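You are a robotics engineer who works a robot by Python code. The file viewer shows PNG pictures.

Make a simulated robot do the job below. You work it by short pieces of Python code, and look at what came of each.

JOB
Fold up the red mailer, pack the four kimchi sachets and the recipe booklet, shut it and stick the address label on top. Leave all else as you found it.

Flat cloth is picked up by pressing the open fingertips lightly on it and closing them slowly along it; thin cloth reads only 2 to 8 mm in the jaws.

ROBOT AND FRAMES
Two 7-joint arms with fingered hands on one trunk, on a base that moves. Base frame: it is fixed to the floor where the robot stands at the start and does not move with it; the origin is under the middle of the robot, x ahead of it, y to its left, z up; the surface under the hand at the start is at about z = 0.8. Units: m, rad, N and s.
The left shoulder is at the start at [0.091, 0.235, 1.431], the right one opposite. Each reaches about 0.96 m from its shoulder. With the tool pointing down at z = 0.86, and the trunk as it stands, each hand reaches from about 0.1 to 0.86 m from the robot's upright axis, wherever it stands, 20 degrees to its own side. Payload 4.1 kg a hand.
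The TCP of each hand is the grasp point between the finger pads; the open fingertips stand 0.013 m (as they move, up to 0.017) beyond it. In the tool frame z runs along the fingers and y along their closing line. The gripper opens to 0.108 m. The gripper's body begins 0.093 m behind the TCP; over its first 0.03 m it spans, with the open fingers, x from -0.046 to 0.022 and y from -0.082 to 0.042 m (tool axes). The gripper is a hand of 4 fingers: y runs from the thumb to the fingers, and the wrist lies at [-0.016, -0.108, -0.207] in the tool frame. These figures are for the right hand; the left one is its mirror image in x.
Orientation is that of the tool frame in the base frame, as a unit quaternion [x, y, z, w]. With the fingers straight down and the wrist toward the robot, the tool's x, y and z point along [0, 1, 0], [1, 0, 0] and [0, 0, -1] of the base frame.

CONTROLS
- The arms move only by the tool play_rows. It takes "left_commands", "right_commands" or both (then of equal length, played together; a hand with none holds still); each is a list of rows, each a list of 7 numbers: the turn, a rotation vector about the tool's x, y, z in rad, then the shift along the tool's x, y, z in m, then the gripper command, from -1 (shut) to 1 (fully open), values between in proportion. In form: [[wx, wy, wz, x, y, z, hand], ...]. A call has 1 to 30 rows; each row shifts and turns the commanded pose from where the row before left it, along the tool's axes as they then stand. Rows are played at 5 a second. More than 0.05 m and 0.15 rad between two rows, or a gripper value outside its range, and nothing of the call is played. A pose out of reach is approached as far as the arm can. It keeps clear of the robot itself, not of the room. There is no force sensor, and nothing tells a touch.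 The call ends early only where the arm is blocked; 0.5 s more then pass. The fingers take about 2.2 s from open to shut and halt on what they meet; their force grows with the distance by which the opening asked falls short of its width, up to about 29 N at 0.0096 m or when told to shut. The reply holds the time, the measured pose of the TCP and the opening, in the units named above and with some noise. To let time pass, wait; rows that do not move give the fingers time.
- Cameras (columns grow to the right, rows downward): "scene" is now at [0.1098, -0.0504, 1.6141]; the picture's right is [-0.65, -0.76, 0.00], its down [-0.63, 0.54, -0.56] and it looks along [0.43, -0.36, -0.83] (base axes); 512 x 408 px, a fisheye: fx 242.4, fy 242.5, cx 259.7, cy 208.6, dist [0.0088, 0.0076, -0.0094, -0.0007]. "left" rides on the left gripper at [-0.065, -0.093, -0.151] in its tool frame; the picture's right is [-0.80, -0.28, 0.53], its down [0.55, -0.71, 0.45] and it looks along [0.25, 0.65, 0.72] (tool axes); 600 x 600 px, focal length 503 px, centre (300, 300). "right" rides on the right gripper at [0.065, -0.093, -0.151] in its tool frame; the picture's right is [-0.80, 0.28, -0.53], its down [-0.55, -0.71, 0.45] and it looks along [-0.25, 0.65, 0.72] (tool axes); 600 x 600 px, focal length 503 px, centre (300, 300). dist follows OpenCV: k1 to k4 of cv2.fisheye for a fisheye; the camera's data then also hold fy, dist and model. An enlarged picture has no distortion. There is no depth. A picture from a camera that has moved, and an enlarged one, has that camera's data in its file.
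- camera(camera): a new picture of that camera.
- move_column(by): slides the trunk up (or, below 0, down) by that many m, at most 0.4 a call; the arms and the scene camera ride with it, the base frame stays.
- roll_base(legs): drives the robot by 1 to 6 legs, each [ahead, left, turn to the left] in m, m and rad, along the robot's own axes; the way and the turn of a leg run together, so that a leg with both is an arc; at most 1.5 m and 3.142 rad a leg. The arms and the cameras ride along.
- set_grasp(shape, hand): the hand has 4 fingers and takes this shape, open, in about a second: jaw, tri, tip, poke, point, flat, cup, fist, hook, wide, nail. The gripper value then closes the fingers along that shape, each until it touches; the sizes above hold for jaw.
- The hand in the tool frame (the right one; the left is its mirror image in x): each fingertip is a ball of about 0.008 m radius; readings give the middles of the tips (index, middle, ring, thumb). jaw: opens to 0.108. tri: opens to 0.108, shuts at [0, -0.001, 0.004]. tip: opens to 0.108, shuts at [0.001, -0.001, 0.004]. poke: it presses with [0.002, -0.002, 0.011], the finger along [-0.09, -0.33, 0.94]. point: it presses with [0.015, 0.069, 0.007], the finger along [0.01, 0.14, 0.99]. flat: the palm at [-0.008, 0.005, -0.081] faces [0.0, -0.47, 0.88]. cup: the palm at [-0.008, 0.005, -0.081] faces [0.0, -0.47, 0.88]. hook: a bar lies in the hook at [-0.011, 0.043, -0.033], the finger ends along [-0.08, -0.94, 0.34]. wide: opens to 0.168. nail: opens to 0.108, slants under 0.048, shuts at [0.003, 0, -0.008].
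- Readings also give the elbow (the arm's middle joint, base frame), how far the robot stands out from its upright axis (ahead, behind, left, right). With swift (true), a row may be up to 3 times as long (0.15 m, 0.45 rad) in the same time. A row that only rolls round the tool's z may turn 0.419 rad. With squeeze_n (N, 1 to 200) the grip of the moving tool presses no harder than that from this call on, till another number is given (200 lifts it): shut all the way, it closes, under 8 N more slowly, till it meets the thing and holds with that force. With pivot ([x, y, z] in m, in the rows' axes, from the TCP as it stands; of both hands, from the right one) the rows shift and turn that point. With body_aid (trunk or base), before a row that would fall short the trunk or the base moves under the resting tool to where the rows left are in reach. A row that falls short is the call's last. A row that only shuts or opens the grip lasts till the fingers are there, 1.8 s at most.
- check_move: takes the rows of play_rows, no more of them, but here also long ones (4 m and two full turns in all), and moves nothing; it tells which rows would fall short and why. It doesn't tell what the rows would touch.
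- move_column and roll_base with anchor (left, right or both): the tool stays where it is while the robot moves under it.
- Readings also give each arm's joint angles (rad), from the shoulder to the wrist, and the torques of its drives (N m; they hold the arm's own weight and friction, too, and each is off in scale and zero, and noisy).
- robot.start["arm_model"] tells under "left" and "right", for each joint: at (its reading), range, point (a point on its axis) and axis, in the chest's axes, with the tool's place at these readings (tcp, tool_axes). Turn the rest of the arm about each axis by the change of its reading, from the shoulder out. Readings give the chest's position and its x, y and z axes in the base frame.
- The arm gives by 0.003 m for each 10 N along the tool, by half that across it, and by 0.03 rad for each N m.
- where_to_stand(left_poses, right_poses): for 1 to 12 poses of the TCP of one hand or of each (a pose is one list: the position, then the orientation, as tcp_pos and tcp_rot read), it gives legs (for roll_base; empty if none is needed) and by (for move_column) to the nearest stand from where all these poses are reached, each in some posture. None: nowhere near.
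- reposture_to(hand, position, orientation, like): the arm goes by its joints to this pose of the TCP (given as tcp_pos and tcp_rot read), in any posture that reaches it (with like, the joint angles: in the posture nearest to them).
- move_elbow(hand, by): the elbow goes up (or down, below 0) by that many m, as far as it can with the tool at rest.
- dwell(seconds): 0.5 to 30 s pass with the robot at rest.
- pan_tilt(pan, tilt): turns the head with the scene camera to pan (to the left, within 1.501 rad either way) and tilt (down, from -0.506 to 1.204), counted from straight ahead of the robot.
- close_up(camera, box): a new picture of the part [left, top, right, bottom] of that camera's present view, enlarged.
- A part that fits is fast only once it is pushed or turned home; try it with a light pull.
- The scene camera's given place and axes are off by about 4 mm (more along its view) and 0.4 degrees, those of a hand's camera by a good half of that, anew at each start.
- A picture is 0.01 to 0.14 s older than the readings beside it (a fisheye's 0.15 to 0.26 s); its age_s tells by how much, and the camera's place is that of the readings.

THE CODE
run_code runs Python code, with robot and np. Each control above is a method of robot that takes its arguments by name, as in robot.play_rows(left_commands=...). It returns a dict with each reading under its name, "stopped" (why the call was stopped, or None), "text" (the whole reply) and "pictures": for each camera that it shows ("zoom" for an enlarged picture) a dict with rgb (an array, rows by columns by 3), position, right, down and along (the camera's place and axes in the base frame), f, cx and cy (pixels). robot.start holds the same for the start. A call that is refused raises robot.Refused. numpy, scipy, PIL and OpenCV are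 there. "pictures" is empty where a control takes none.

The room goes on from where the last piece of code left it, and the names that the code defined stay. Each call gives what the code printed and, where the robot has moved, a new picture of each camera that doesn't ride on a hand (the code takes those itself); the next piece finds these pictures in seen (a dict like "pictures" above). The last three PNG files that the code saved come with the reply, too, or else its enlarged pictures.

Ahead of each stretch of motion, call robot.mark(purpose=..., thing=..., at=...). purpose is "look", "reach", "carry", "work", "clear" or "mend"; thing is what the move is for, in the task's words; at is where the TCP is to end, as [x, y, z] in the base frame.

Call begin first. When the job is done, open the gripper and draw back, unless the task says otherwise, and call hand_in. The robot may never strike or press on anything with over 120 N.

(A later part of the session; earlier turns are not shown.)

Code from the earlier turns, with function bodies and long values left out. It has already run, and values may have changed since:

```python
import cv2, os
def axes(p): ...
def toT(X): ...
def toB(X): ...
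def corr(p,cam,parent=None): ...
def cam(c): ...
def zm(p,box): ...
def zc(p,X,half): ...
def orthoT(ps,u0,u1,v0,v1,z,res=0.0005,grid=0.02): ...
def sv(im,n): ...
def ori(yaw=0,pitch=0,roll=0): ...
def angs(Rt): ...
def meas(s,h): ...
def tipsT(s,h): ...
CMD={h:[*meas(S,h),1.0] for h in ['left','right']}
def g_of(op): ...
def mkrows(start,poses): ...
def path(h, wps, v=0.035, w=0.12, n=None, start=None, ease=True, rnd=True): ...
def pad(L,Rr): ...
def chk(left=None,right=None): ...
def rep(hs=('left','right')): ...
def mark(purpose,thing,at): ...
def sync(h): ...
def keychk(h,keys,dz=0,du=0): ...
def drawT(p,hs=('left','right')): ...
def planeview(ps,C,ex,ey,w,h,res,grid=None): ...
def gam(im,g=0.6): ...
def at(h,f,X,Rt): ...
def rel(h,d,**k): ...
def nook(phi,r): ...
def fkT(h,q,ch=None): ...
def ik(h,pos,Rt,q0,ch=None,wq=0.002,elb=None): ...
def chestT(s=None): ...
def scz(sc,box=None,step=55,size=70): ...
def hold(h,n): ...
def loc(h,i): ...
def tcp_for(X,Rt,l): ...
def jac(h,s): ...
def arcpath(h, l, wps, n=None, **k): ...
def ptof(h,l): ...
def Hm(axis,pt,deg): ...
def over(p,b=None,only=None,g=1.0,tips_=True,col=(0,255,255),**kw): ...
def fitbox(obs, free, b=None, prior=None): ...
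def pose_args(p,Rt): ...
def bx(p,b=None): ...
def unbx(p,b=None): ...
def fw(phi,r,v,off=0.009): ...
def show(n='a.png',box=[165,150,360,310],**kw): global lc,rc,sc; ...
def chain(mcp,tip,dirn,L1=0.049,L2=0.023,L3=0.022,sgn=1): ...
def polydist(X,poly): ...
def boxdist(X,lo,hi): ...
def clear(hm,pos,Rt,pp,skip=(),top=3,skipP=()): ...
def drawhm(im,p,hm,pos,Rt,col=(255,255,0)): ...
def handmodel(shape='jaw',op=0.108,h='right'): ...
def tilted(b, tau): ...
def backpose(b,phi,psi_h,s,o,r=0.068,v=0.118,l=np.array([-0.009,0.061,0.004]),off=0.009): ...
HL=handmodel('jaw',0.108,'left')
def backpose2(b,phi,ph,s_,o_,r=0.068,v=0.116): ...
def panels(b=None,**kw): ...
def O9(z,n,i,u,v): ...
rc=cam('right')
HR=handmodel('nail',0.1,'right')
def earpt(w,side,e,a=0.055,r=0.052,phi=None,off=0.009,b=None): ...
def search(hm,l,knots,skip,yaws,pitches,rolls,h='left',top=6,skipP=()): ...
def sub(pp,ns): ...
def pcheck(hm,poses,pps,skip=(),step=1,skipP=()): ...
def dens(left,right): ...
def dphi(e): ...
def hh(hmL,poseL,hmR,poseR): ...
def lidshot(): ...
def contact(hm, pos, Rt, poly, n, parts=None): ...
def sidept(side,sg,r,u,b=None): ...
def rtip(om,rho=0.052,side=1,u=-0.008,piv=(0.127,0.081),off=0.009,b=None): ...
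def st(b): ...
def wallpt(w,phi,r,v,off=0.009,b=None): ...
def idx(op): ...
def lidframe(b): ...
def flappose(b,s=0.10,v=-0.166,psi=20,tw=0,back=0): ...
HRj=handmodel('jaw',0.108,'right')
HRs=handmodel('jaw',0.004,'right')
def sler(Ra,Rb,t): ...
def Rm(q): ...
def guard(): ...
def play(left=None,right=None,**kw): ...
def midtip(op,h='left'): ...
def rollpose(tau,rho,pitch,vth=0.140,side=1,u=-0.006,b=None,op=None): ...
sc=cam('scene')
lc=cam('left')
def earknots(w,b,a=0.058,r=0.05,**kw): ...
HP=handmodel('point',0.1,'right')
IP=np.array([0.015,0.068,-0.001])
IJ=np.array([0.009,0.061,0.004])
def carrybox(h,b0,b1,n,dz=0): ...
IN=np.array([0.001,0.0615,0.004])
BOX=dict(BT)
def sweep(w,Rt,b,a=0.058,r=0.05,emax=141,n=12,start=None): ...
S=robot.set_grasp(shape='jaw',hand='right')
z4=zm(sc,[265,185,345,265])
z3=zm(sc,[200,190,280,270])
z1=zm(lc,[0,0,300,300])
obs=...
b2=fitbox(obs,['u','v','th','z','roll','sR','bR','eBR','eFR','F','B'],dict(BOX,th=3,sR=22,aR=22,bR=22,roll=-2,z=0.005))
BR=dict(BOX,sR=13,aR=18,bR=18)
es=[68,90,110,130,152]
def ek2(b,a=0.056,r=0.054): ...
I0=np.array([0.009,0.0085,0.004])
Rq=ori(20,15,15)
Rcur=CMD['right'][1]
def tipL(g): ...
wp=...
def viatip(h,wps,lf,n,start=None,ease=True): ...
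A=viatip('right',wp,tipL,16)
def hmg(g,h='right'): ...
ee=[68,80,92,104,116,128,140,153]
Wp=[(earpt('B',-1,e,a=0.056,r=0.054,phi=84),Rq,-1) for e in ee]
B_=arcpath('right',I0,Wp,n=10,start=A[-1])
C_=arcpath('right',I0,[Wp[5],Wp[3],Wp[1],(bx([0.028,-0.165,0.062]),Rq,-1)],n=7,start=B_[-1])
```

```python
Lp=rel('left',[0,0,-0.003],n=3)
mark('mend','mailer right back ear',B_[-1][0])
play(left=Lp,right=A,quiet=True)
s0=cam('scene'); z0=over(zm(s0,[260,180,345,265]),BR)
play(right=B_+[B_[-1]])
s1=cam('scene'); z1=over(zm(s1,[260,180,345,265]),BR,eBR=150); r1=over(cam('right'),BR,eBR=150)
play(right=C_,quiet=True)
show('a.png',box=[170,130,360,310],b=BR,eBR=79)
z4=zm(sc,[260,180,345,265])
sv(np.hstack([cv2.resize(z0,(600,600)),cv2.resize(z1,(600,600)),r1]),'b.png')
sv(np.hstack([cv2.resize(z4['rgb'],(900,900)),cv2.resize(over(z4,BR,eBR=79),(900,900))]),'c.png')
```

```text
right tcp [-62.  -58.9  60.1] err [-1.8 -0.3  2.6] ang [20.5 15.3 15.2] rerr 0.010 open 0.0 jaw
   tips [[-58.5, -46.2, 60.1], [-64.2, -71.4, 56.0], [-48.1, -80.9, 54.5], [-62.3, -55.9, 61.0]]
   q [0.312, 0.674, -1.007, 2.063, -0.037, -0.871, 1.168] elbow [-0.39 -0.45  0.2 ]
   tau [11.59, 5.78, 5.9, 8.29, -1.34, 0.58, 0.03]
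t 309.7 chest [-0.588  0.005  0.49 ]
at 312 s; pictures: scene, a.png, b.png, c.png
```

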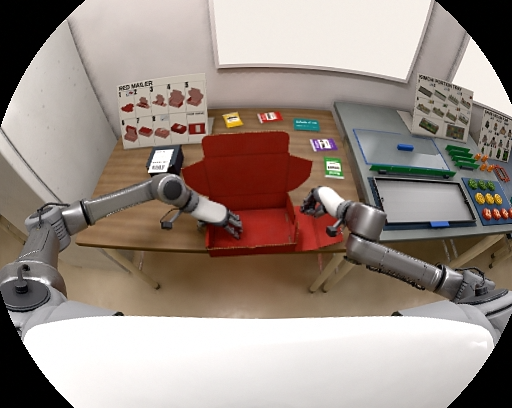

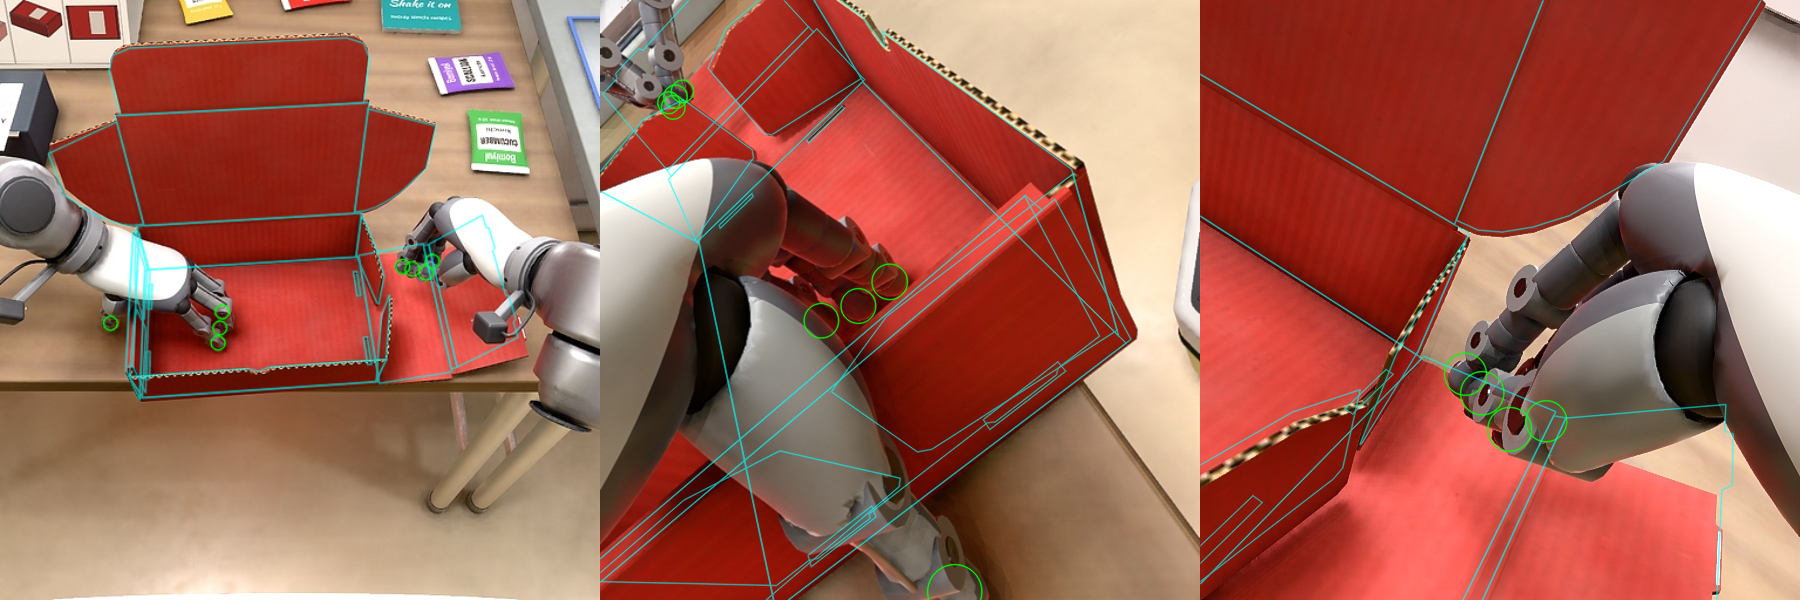

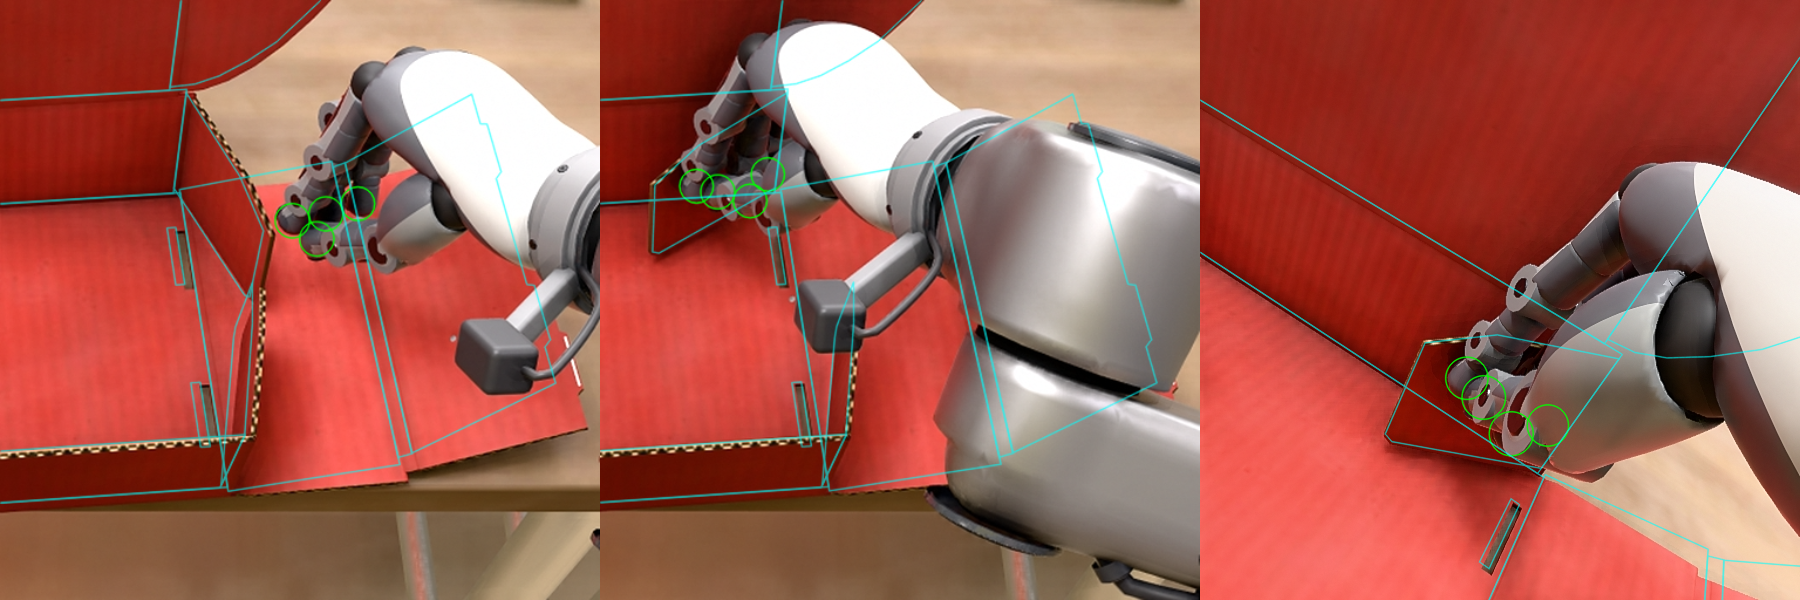

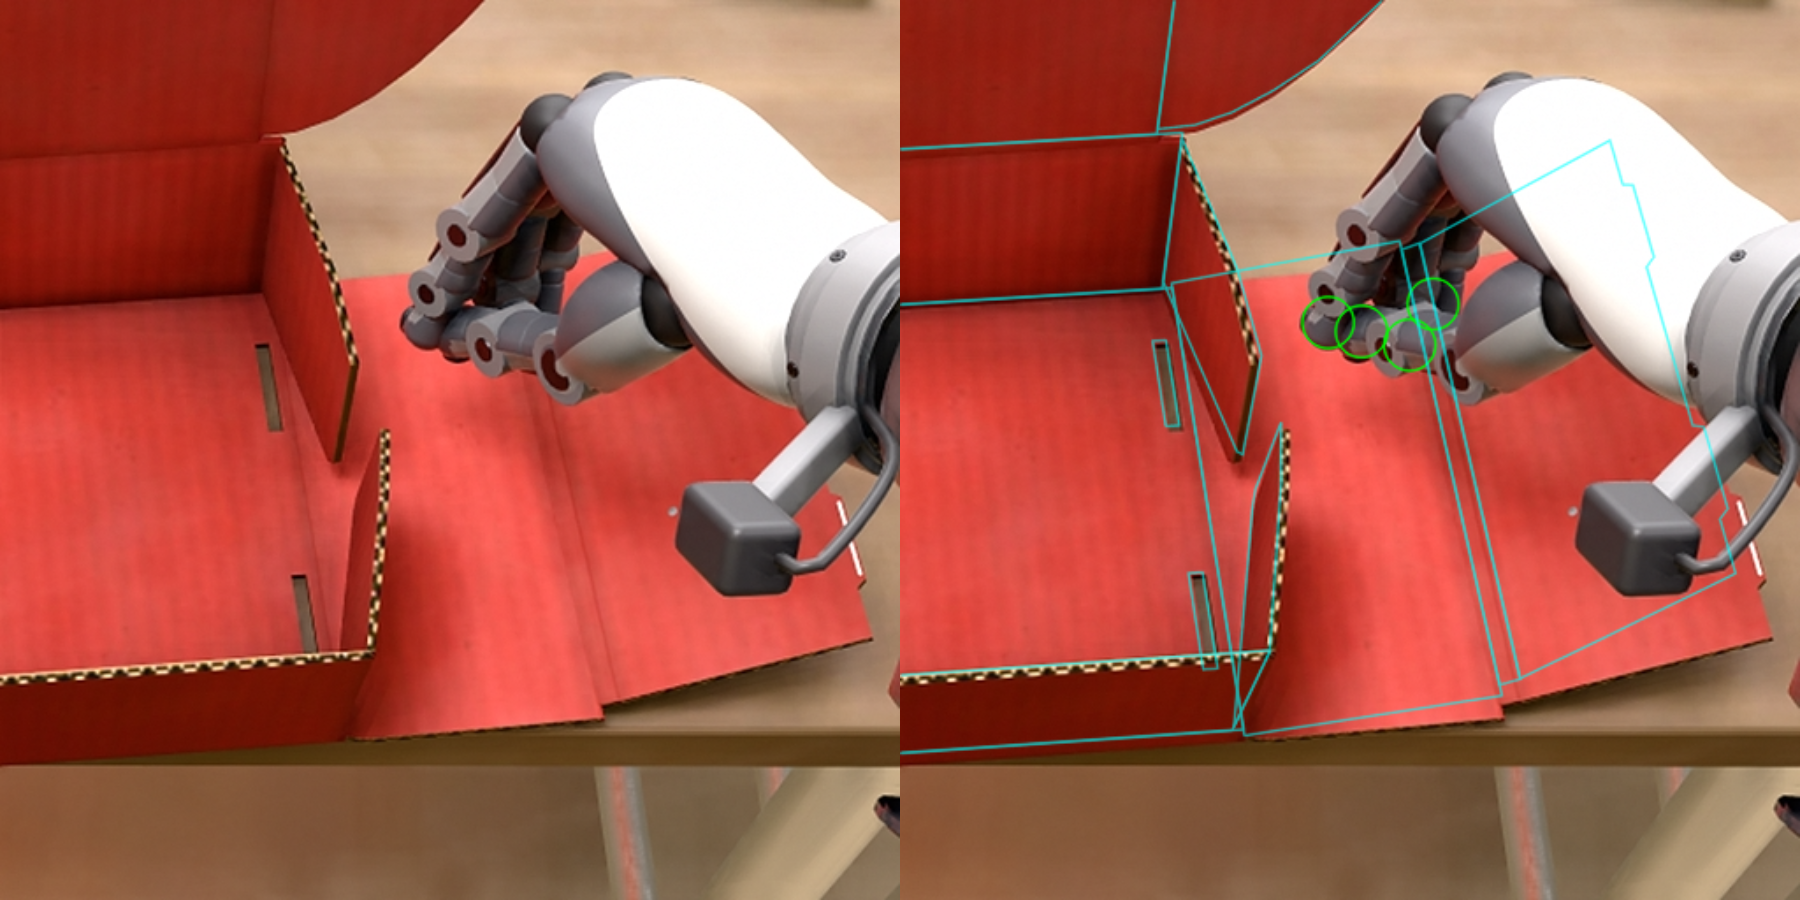

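```python
k3=512/900
obs=[(z4,'bR',1,872*k3,638*k3),(z4,'sR',1,604*k3,720*k3),(z4,'sR',0,350*k3,741*k3),(z4,'slotRb',1,256*k3,345*k3),(z4,'F',5,372*k3,655*k3),(z4,'B',2,283*k3,137*k3),(z4,'eBR',3,354*k3,363*k3),(z4,'eFR',3,386*k3,430*k3),(rc,'bR',10,517,494),(lc,'sL',0,537,337),(lc,'F',1,485,167)]
b2=fitbox(obs,['u','v','th','sR','bR','eBR','eFR','F','B'],dict(BOX,sR=3,aR=9,bR=9,eBR=80))
print((unbx(panels(b2)['bR'],b2)*1000).round(1)[:4], panels(b2)['bR'][:2].round(3))
BOX.update(b2); BOX['aR']=BOX['bR']=(b2['aR']+b2['bR'])/2
def inpt(sg,om,rho,u=-0.006,off=0.009,b=None):
    s_=np.radians(sg); a_=s_+np.radians(om/2); t_=s_+np.radians(om)
    v=0.129+0.078*np.cos(s_)+0.0065*np.cos(a_)+rho*np.cos(t_)+off*np.sin(t_); z=0.001+0.078*np.sin(s_)+0.0065*np.sin(a_)+rho*np.sin(t_)-off*np.cos(t_)
    return bx([u,-v,z],b)
M0=np.array([-0.01,0.0085,0.004])
for p_ in (30,40,50,60):
    Rt=ori(90+BOX['th'],p_,0)
    for v_ in (-0.30,-0.285,-0.275):
        X=bx([-0.006,v_,0.0125]); print(p_,v_,clear(HRs,X-Rt@M0,Rt,sub(panels(),['bR','sR']),top=3))
```

```text
{'u': -0.1156, 'v': 0.0283, 'th': 4.0, 'sR': 4.2, 'bR': 9.3, 'eBR': 81.3, 'eFR': 77.0, 'F': 83.3, 'B': 84.6} res mm [0.4 0.9 1.2 0.6 0.7 0.5 0.2 0.2 0.6 0.8 1.8]
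[[ -79.3 -213.1    8.2]
 [ -76.3 -283.2   37.1]
 [ -59.  -283.2   37.1]
 [ -57.  -286.1   38.3]] [[-0.18  -0.19   0.008]
 [-0.172 -0.26   0.037]]
30 -0.3 [(-3.3, 't2', 'table'), (12.6, 'i1', 'bR'), (38.6, 't0', 'table2')]
30 -0.285 [(-3.3, 't2', 'table'), (-1.5, 'i1', 'bR'), (47.0, 'heel', 'table2')]
30 -0.275 [(-9.5, 'i1', 'bR'), (-3.3, 't2', 'table'), (47.1, 'wrist', 'table2')]
40 -0.3 [(-6.0, 't2', 'table'), (16.2, 'wrist', 'table2'), (16.5, 'i2', 'bR')]
40 -0.285 [(-6.0, 't2', 'table'), (2.5, 'i1', 'bR'), (16.2, 'wrist', 'table2')]
40 -0.275 [(-6.0, 't2', 'table'), (-5.6, 'i1', 'bR'), (16.2, 'wrist', 'table2')]
50 -0.3 [(-17.1, 'wrist', 'table2'), (-8.5, 't2', 'table'), (18.4, 'i2', 'bR')]
50 -0.285 [(-17.1, 'wrist', 'table2'), (-8.5, 't2', 'table'), (6.6, 'i1', 'bR')]
50 -0.275 [(-17.1, 'wrist', 'table2'), (-8.5, 't2', 'table'), (-1.9, 'i1', 'bR')]
60 -0.3 [(-57.0, 'wrist', 'table2'), (-10.6, 't2', 'table'), (19.5, 'i2', 'bR')]
60 -0.285 [(-57.0, 'wrist', 'table2'), (-10.6, 't2', 'table'), (10.8, 'i1', 'bR')]
60 -0.275 [(-57.0, 'wrist', 'table2'), (-10.6, 't2', 'table'), (2.4, 'i1', 'bR')]
at 312 s; pictures: none, as the robot has not moved
```

```python
th=BOX['th']
def mtR(g): return midtip((g+1)/2*0.108,'right')
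Ru=ori(th+82,35,0)
wp=[(bx([0.02,-0.20,0.08]),ori(32,18,12),-1),(bx([0.0,-0.275,0.08]),ori(66,29,4),-1),(bx([-0.006,-0.315,0.055]),Ru,-1),(bx([-0.006,-0.306,0.0225]),Ru,-1)]
A=viatip('right',wp,mtR,13)
print([clear(HRs,p[0],p[1],panels(),top=1)[0] for p in A])
ks=[(10,32,0.064,35,-1),(25,35,0.053,35,-0.8),(45,35,0.049,31,-0.35),(67,35,0.05,25,0.05),(87,35,0.058,20,0.26)]
wp=[(bx([-0.006,-0.28,0.0235]),Ru,-1)]+[(inpt(s_,o_,r_),ori(th+82+8*min(1,s_/60),p_,0),g_) for s_,o_,r_,p_,g_ in ks]
for w_,k_ in zip(wp[1:],ks):
    print(k_,(unbx(w_[0])*1000).round(0),clear(hmg(w_[2]),w_[0]-w_[1]@mtR(w_[2]),w_[1],panels(sR=k_[0],aR=k_[1]/2,bR=k_[1]/2,eFR=88,eBR=88),top=3))
B_=viatip('right',wp,mtR,18,start=A[-1])
print([(unbx(p[0]+p[1]@mtR(p[2]))[1:]*1000).round(0).tolist() for p in B_])
chk(right=A+B_)
```

```text
[(23.0, 'i2', 'eBR'), (29.1, 'i2', 'eBR'), (41.8, 'i2', 'eBR'), (50.9, 'r2', 'bR'), (44.8, 't2', 'bR'), (37.5, 't2', 'bR'), (30.3, 't2', 'bR'), (26.6, 't2', 'bR'), (22.8, 't2', 'bR'), (19.9, 'i2', 'bR'), (20.7, 'i2', 'bR'), (11.3, 'i2', 'bR'), (5.6, 't2', 'table')]
(10, 32, 0.064, 35, -1) [  -6. -265.   54.] [(-6.2, 'i2', 'bR'), (37.2, 't2', 'table'), (53.6, 'i2', 'aR')]
(25, 35, 0.053, 35, -0.8) [  -6. -239.   80.] [(-4.2, 'i1', 'bR'), (43.8, 'i2', 'aR'), (50.3, 'i2', 'sR')]
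(45, 35, 0.049, 31, -0.35) [  -6. -205.  109.] [(-0.2, 'i2', 'bR'), (40.5, 'i2', 'aR'), (47.0, 'i2', 'sR')]
(67, 35, 0.05, 25, 0.05) [  -6. -159.  130.] [(0.4, 'i2', 'bR'), (41.6, 'i2', 'aR'), (48.0, 'm2', 'sR')]
(87, 35, 0.058, 20, 0.26) [  -6. -108.  139.] [(0.3, 'm2', 'bR'), (49.4, 'm2', 'aR'), (54.4, 'i2', 'eFR')]
[[-303.0, 23.0], [-293.0, 23.0], [-279.0, 26.0], [-270.0, 44.0], [-259.0, 60.0], [-244.0, 74.0], [-234.0, 84.0], [-225.0, 91.0], [-216.0, 99.0], [-208.0, 106.0], [-196.0, 112.0], [-183.0, 118.0], [-170.0, 125.0], [-157.0, 130.0], [-137.0, 134.0], [-121.0, 137.0], [-112.0, 139.0], [-108.0, 139.0]]
every row is in reach
right fingertips at the last pose, as now bent (base frame): [[0.39, -0.569, 0.929], [0.408, -0.586, 0.931], [0.426, -0.578, 0.934], [0.396, -0.576, 0.932]]
at 312 s; pictures: scene
```

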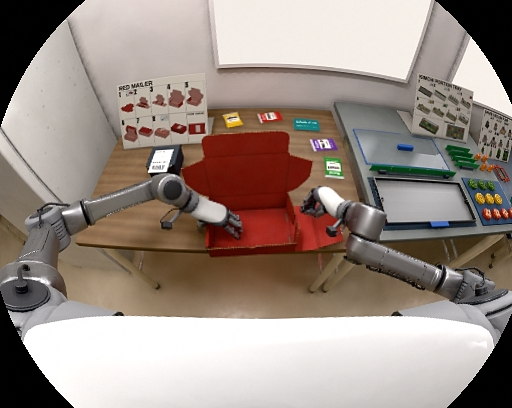

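```python
mark('reach','mailer right side wall',A[-1][0]); play(right=A,quiet=True)
mark('work','mailer right side wall',B_[-1][0]); play(right=B_[:11])
show('a.png',box=[170,130,360,310],sR=50,aR=17,bR=17,eFR=84,eBR=84)
sv(zm(sc,[260,180,345,265])['rgb'],'b.png')
```

```text
right tcp [-114.8 -193.9  103.2] err [1.8 0.3 1. ] ang [92.8 30.2  0. ] rerr 0.008 open 0.034 jaw
   tips [[-124.8, -169.9, 110.8], [-106.9, -165.7, 116.5], [-88.9, -170.9, 116.5], [-111.5, -214.4, 88.4]]
   q [0.771, 1.22, -1.51, 1.688, -0.197, 0.778, 0.941] elbow [-0.32 -0.56  0.4 ]
   tau [14.58, 11.2, 7.92, 3.53, 0.75, 0.9, 0.06]
t 317.4 chest [-0.588  0.005  0.489]
at 318 s; pictures: scene, a.png, b.png
```

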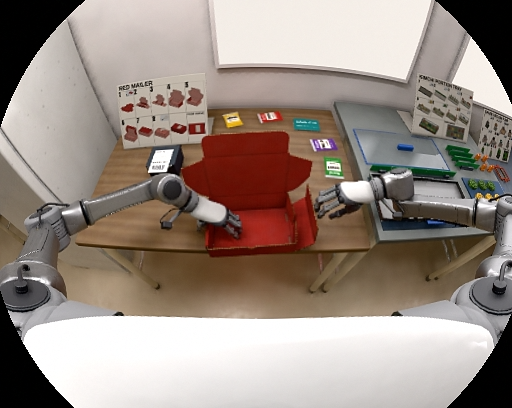

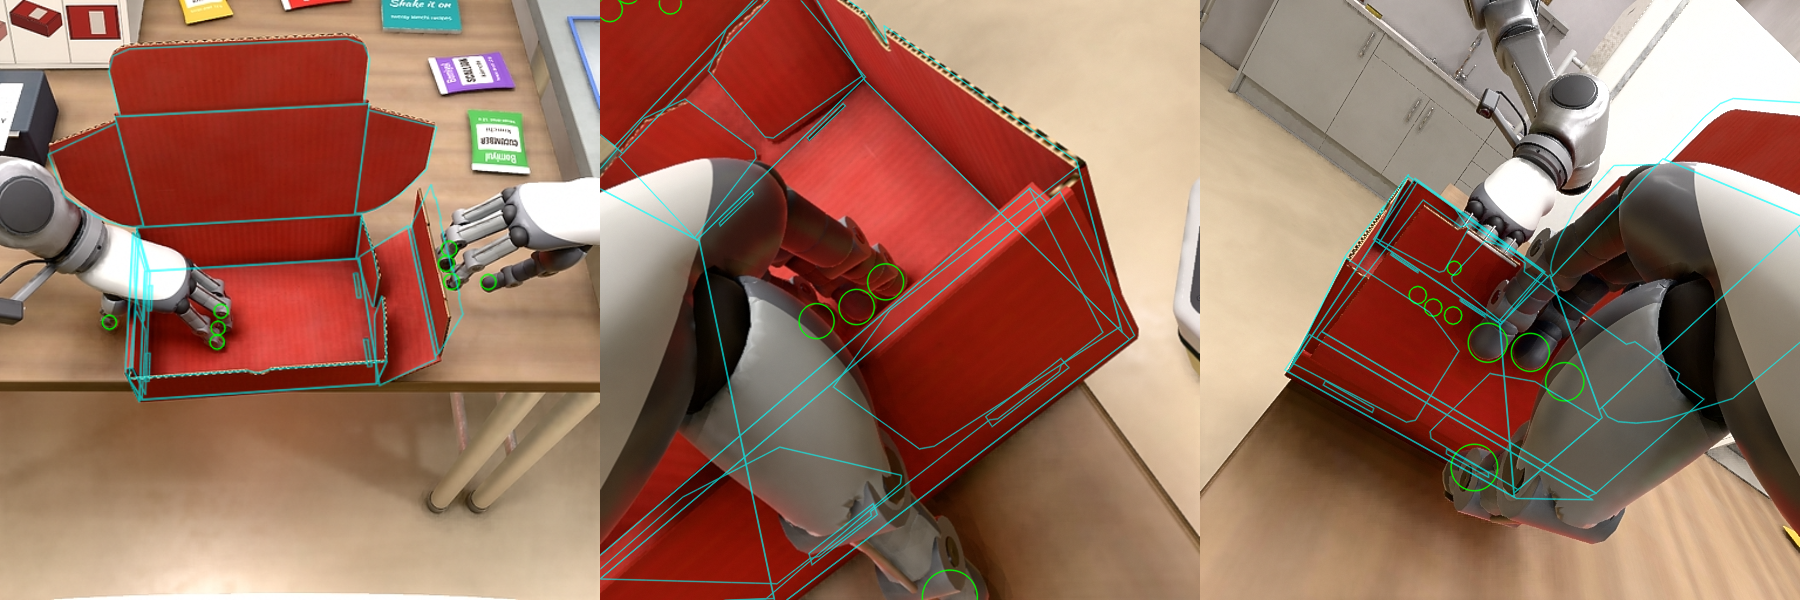

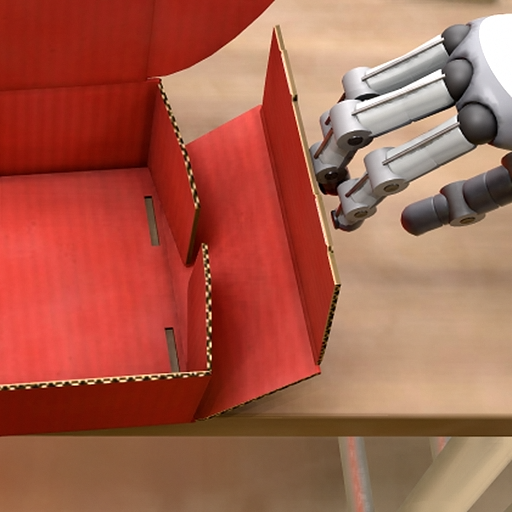

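```python
Rr_=ori(th+90,20,0)
wp=[(inpt(66,42,0.048),ori(th+90,25,0),0.05),(inpt(86,42,0.054),Rr_,0.26),(rtip(58,0.058,side=-1,u=-0.002,piv=(0.1265,0.083)),Rr_,0.26),(rtip(75,0.058,side=-1,u=-0.002,piv=(0.1255,0.083)),Rr_,0.26)]
B2=viatip('right',wp,mtR,14)
print([hh(HL,meas(S,'left'),hmg(p[2]),p) for p in B2[::3]])
mark('work','mailer right inner wall',B2[-1][0]); play(right=B2)
show('a.png',box=[170,130,360,310],sR=92,aR=37,bR=37,eFR=92,eBR=92)
sv(zm(sc,[250,180,335,265])['rgb'],'b.png')
```

```text
[222, 200, 172, 137, 105]
right tcp [-120.2  -85.5   97.5] err [-0.6 -0.6  1.4] ang [94.4 20.4 -0.2] rerr 0.009 open 0.0699 jaw
   tips [[-131.6, -44.8, 108.3], [-113.4, -43.9, 108.4], [-95.0, -44.4, 111.8], [-113.3, -123.2, 80.0]]
   q [0.997, 1.054, -1.682, 1.801, -0.403, 0.443, 1.246] elbow [-0.25 -0.5   0.41]
   tau [16.7, 8.96, 7.48, 3.86, 0.32, 0.22, 0.05]
t 320.8 chest [-0.589  0.005  0.489]
at 321 s; pictures: scene, a.png, b.png
```

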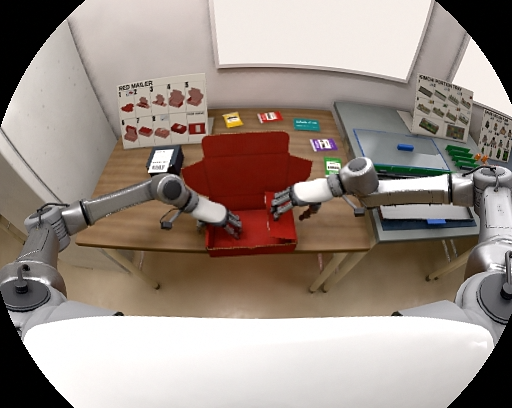

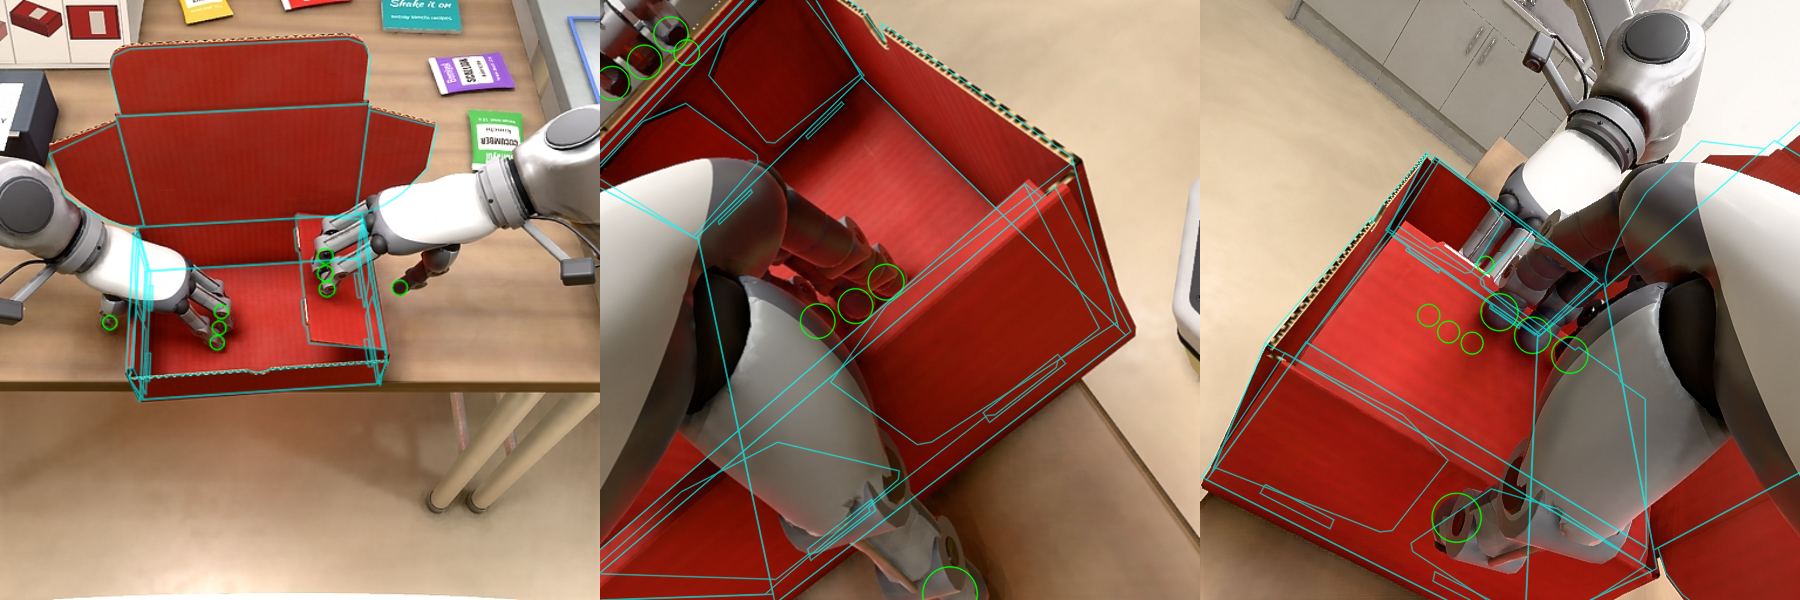

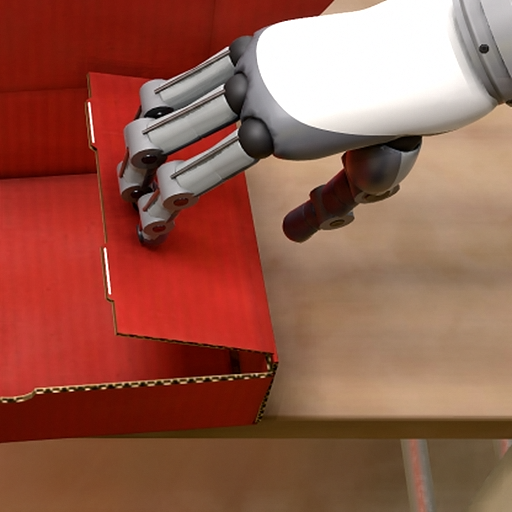

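```python
BOX.update(sR=90,eFR=90,eBR=90)
kn=[(90,0.057,20),(110,0.055,12),(130,0.053,5),(145,0.053,2),(158,0.053,0)]
R2=path('right',[rollpose(*k_,side=-1,u=0.002,vth=0.139)[0] for k_ in kn],n=14)
play(right=R2)
lt=np.array([0,-0.012,0.002]); Xth=bx([-0.008,-0.1365,0.036])
R3=arcpath('right',lt,[(bx([-0.008,-0.132,0.036]),ori(th+90,3,0),-1.0),(Xth+[0,0,0.0005],ori(th+90,10,0),-1.0)],n=6)
R3=[(p,Rt,-1.0) for p,Rt,g in R3]
print([(unbx(t)*1000).round(1) for t in tipsT(S,'right')])
play(right=R3+[R3[-1]]*2)
print([(unbx(t)*1000).round(1) for t in tipsT(S,'right')])
BOX.update(aR=90,bR=90)
show('a.png',box=[170,130,360,310])
z1=zm(lc,[60,0,300,240])
sv(np.hstack([cv2.resize(gam(zm(sc,[265,205,315,255])['rgb'],0.7),(900,900)),cv2.resize(gam(z1['rgb'],0.6),(900,900))]),'b.png')
```

```text
right tcp [-115.4  -90.6   42.7] err [-0.  -1.9  4.2] ang [94.3 -0.1 -0.1] rerr 0.006 open 0.0277 jaw
   tips [[-125.1, -72.2, 39.3], [-106.6, -69.5, 39.1], [-90.0, -69.8, 42.1], [-113.9, -107.1, 40.6]]
   q [1.351, 0.873, -2.126, 1.761, -0.545, 0.218, 1.562] elbow [-0.18 -0.43  0.47]
   tau [18.64, 5.22, 6.5, 2.44, 0.37, 0.0, 0.03]
t 324.1 chest [-0.589  0.005  0.489]
[array([-16.5, -99.6,  39.3]), array([  2.1, -98.2,  39.1]), array([ 18.7, -99.7,  42.1]), array([  -7.9, -135.2,   40.6])]
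right tcp [-116.1  -97.8   41. ] err [-1.3 -0.8  0.4] ang [94.5 10.   0.1] rerr 0.009 open 0.0099 jaw
   tips [[-127.0, -87.5, 39.5], [-108.4, -85.7, 40.3], [-90.7, -84.1, 43.4], [-116.6, -106.5, 38.4]]
   q [1.103, 0.972, -1.869, 1.719, -0.487, 0.356, 1.34] elbow [-0.22 -0.48  0.42]
   tau [20.04, 6.5, 10.25, 4.81, 1.02, 0.58, 0.17]
t 326.4 chest [-0.587  0.005  0.489]
[array([ -19.6, -114.7,   39.5]), array([  -0.9, -114.3,   40.3]), array([  16.9, -113.9,   43.4]), array([ -10.5, -134.4,   38.4])]
at 326 s; pictures: scene, a.png, b.png
```

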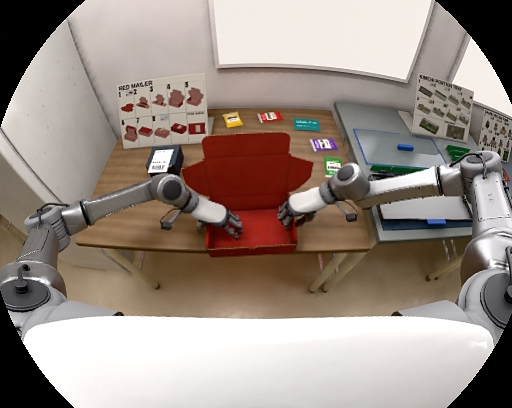

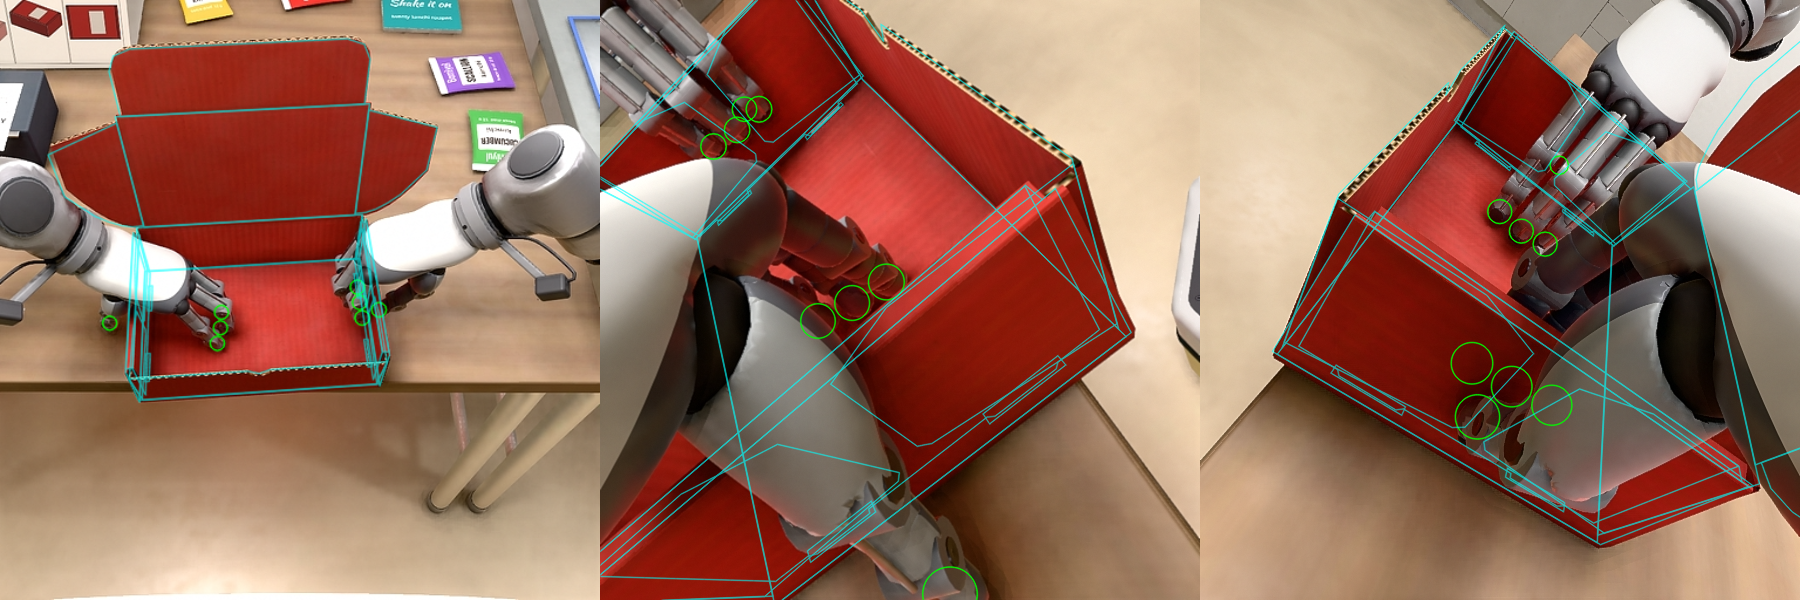

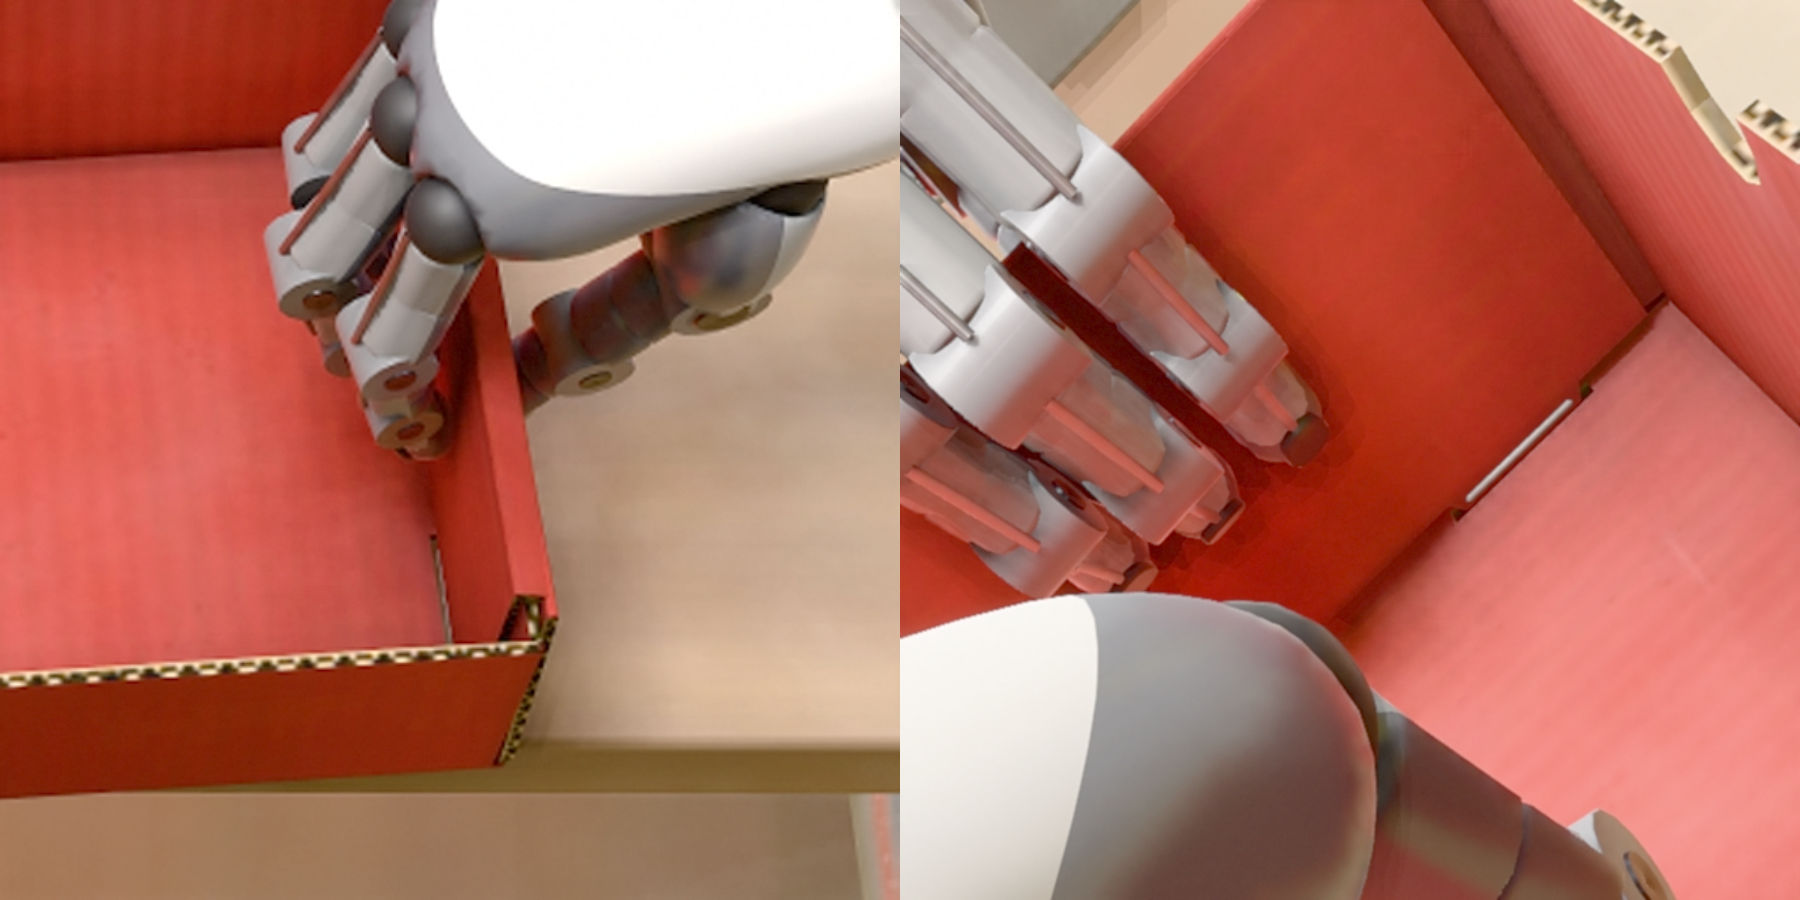

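```python
za=zm(lc,[195,90,255,150])
pm,Rmeas=meas(S,'right'); l9=np.array([0,-0.009,0.002]); Xth=pm+Rmeas@l9
Pa=arcpath('right',l9,[(Xth+[0,0,-0.001],ori(th+90,2,0),-1.0),(Xth+[0,0,-0.007],ori(th+90,-5,0),-1.0)],n=7)
play(right=Pa+[Pa[-1]])
lc=cam('left'); zb=zm(lc,[195,90,255,150]); rc=cam('right')
zl=zm(rc,[262,125,322,185])
sv(np.hstack([gam(z_['rgb'],0.6) for z_ in (za,zb)]+[gam(rc['rgb'],0.7)]),'a.png')
```

```text
right tcp [-115.6  -95.6   39.4] err [0.4 1.6 7.7] ang [94.5 -4.6 -0.1] rerr 0.011 open 0.0114 jaw
   tips [[-124.8, -85.6, 35.3], [-106.6, -84.7, 37.3], [-89.6, -82.7, 41.1], [-115.8, -105.7, 39.9]]
   q [1.436, 0.824, -2.227, 1.763, -0.559, 0.183, 1.634] elbow [-0.16 -0.41  0.5 ]
   tau [16.02, 4.52, 2.0, 0.49, 0.0, 0.02, -0.03]
t 328.4 chest [-0.589  0.005  0.489]
at 328 s; pictures: scene, a.png
```

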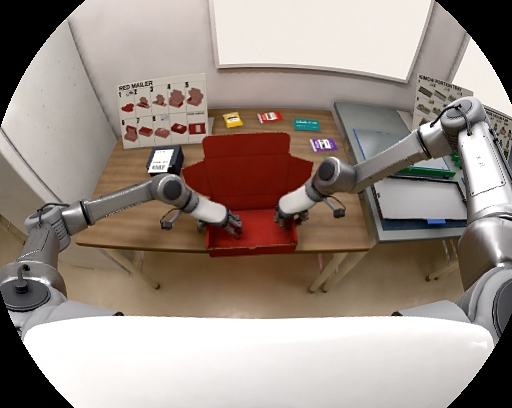

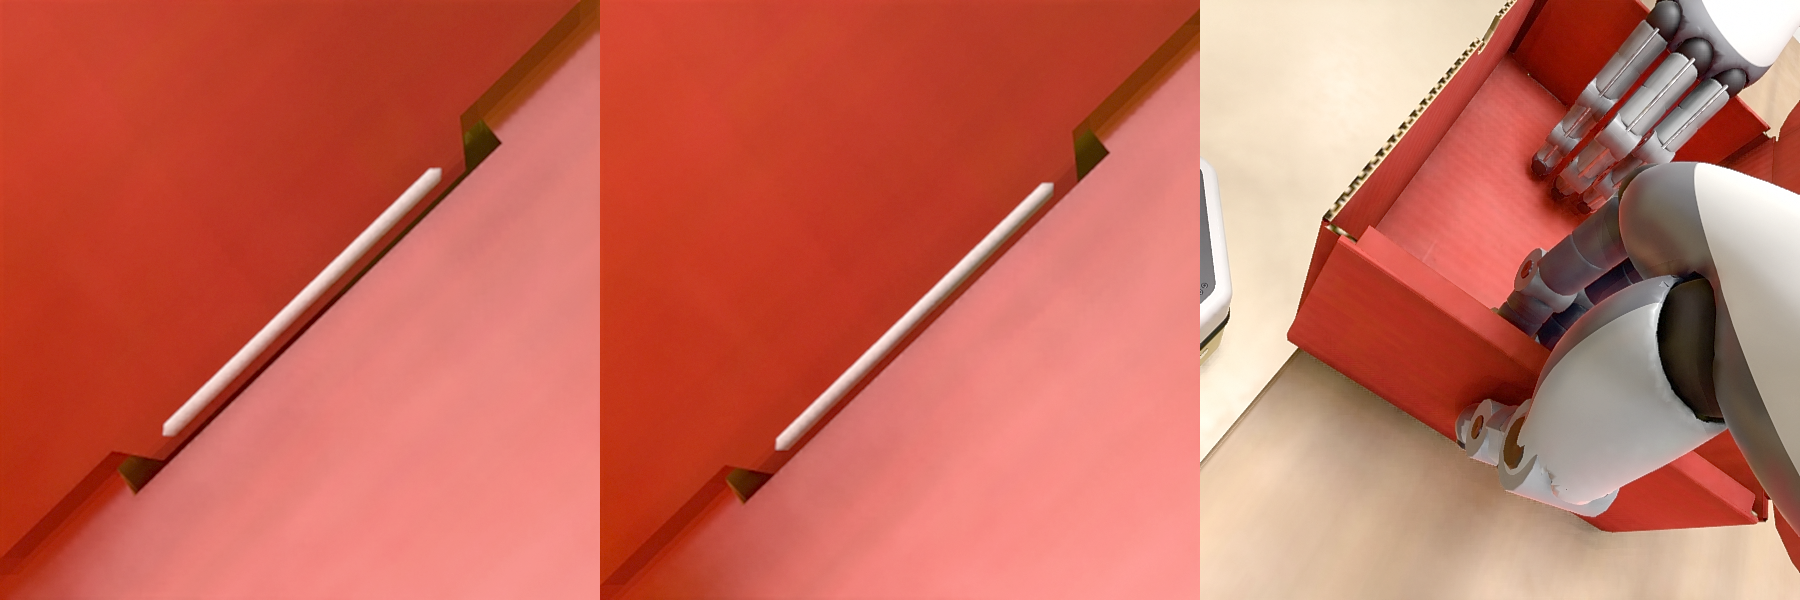

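```python
Xs=bx([-0.043,0.121,0.002]); zl=zc(rc,Xs,32)
z3=zc(sc,Xs,14); z4=zc(sc,bx([-0.043,-0.121,0.002]),14)
sv(np.hstack([gam(zl['rgb'],0.5)]+[cv2.resize(gam(z_['rgb'],0.6),(600,600)) for z_ in (z3,z4)]),'a.png')
zs=[zm(sc,[215,100,355,190])]+[zm(sc,b_) for b_ in ([215,102,255,135],[250,102,290,135],[288,108,328,142],[303,128,345,162],[313,150,355,186])]
sv(orthoT(zs,0.05,0.58,-0.40,0.24,0.004,res=0.0005,grid=0.02),'b.png')
```

```text
at 328 s; pictures: a.png, b.png
```

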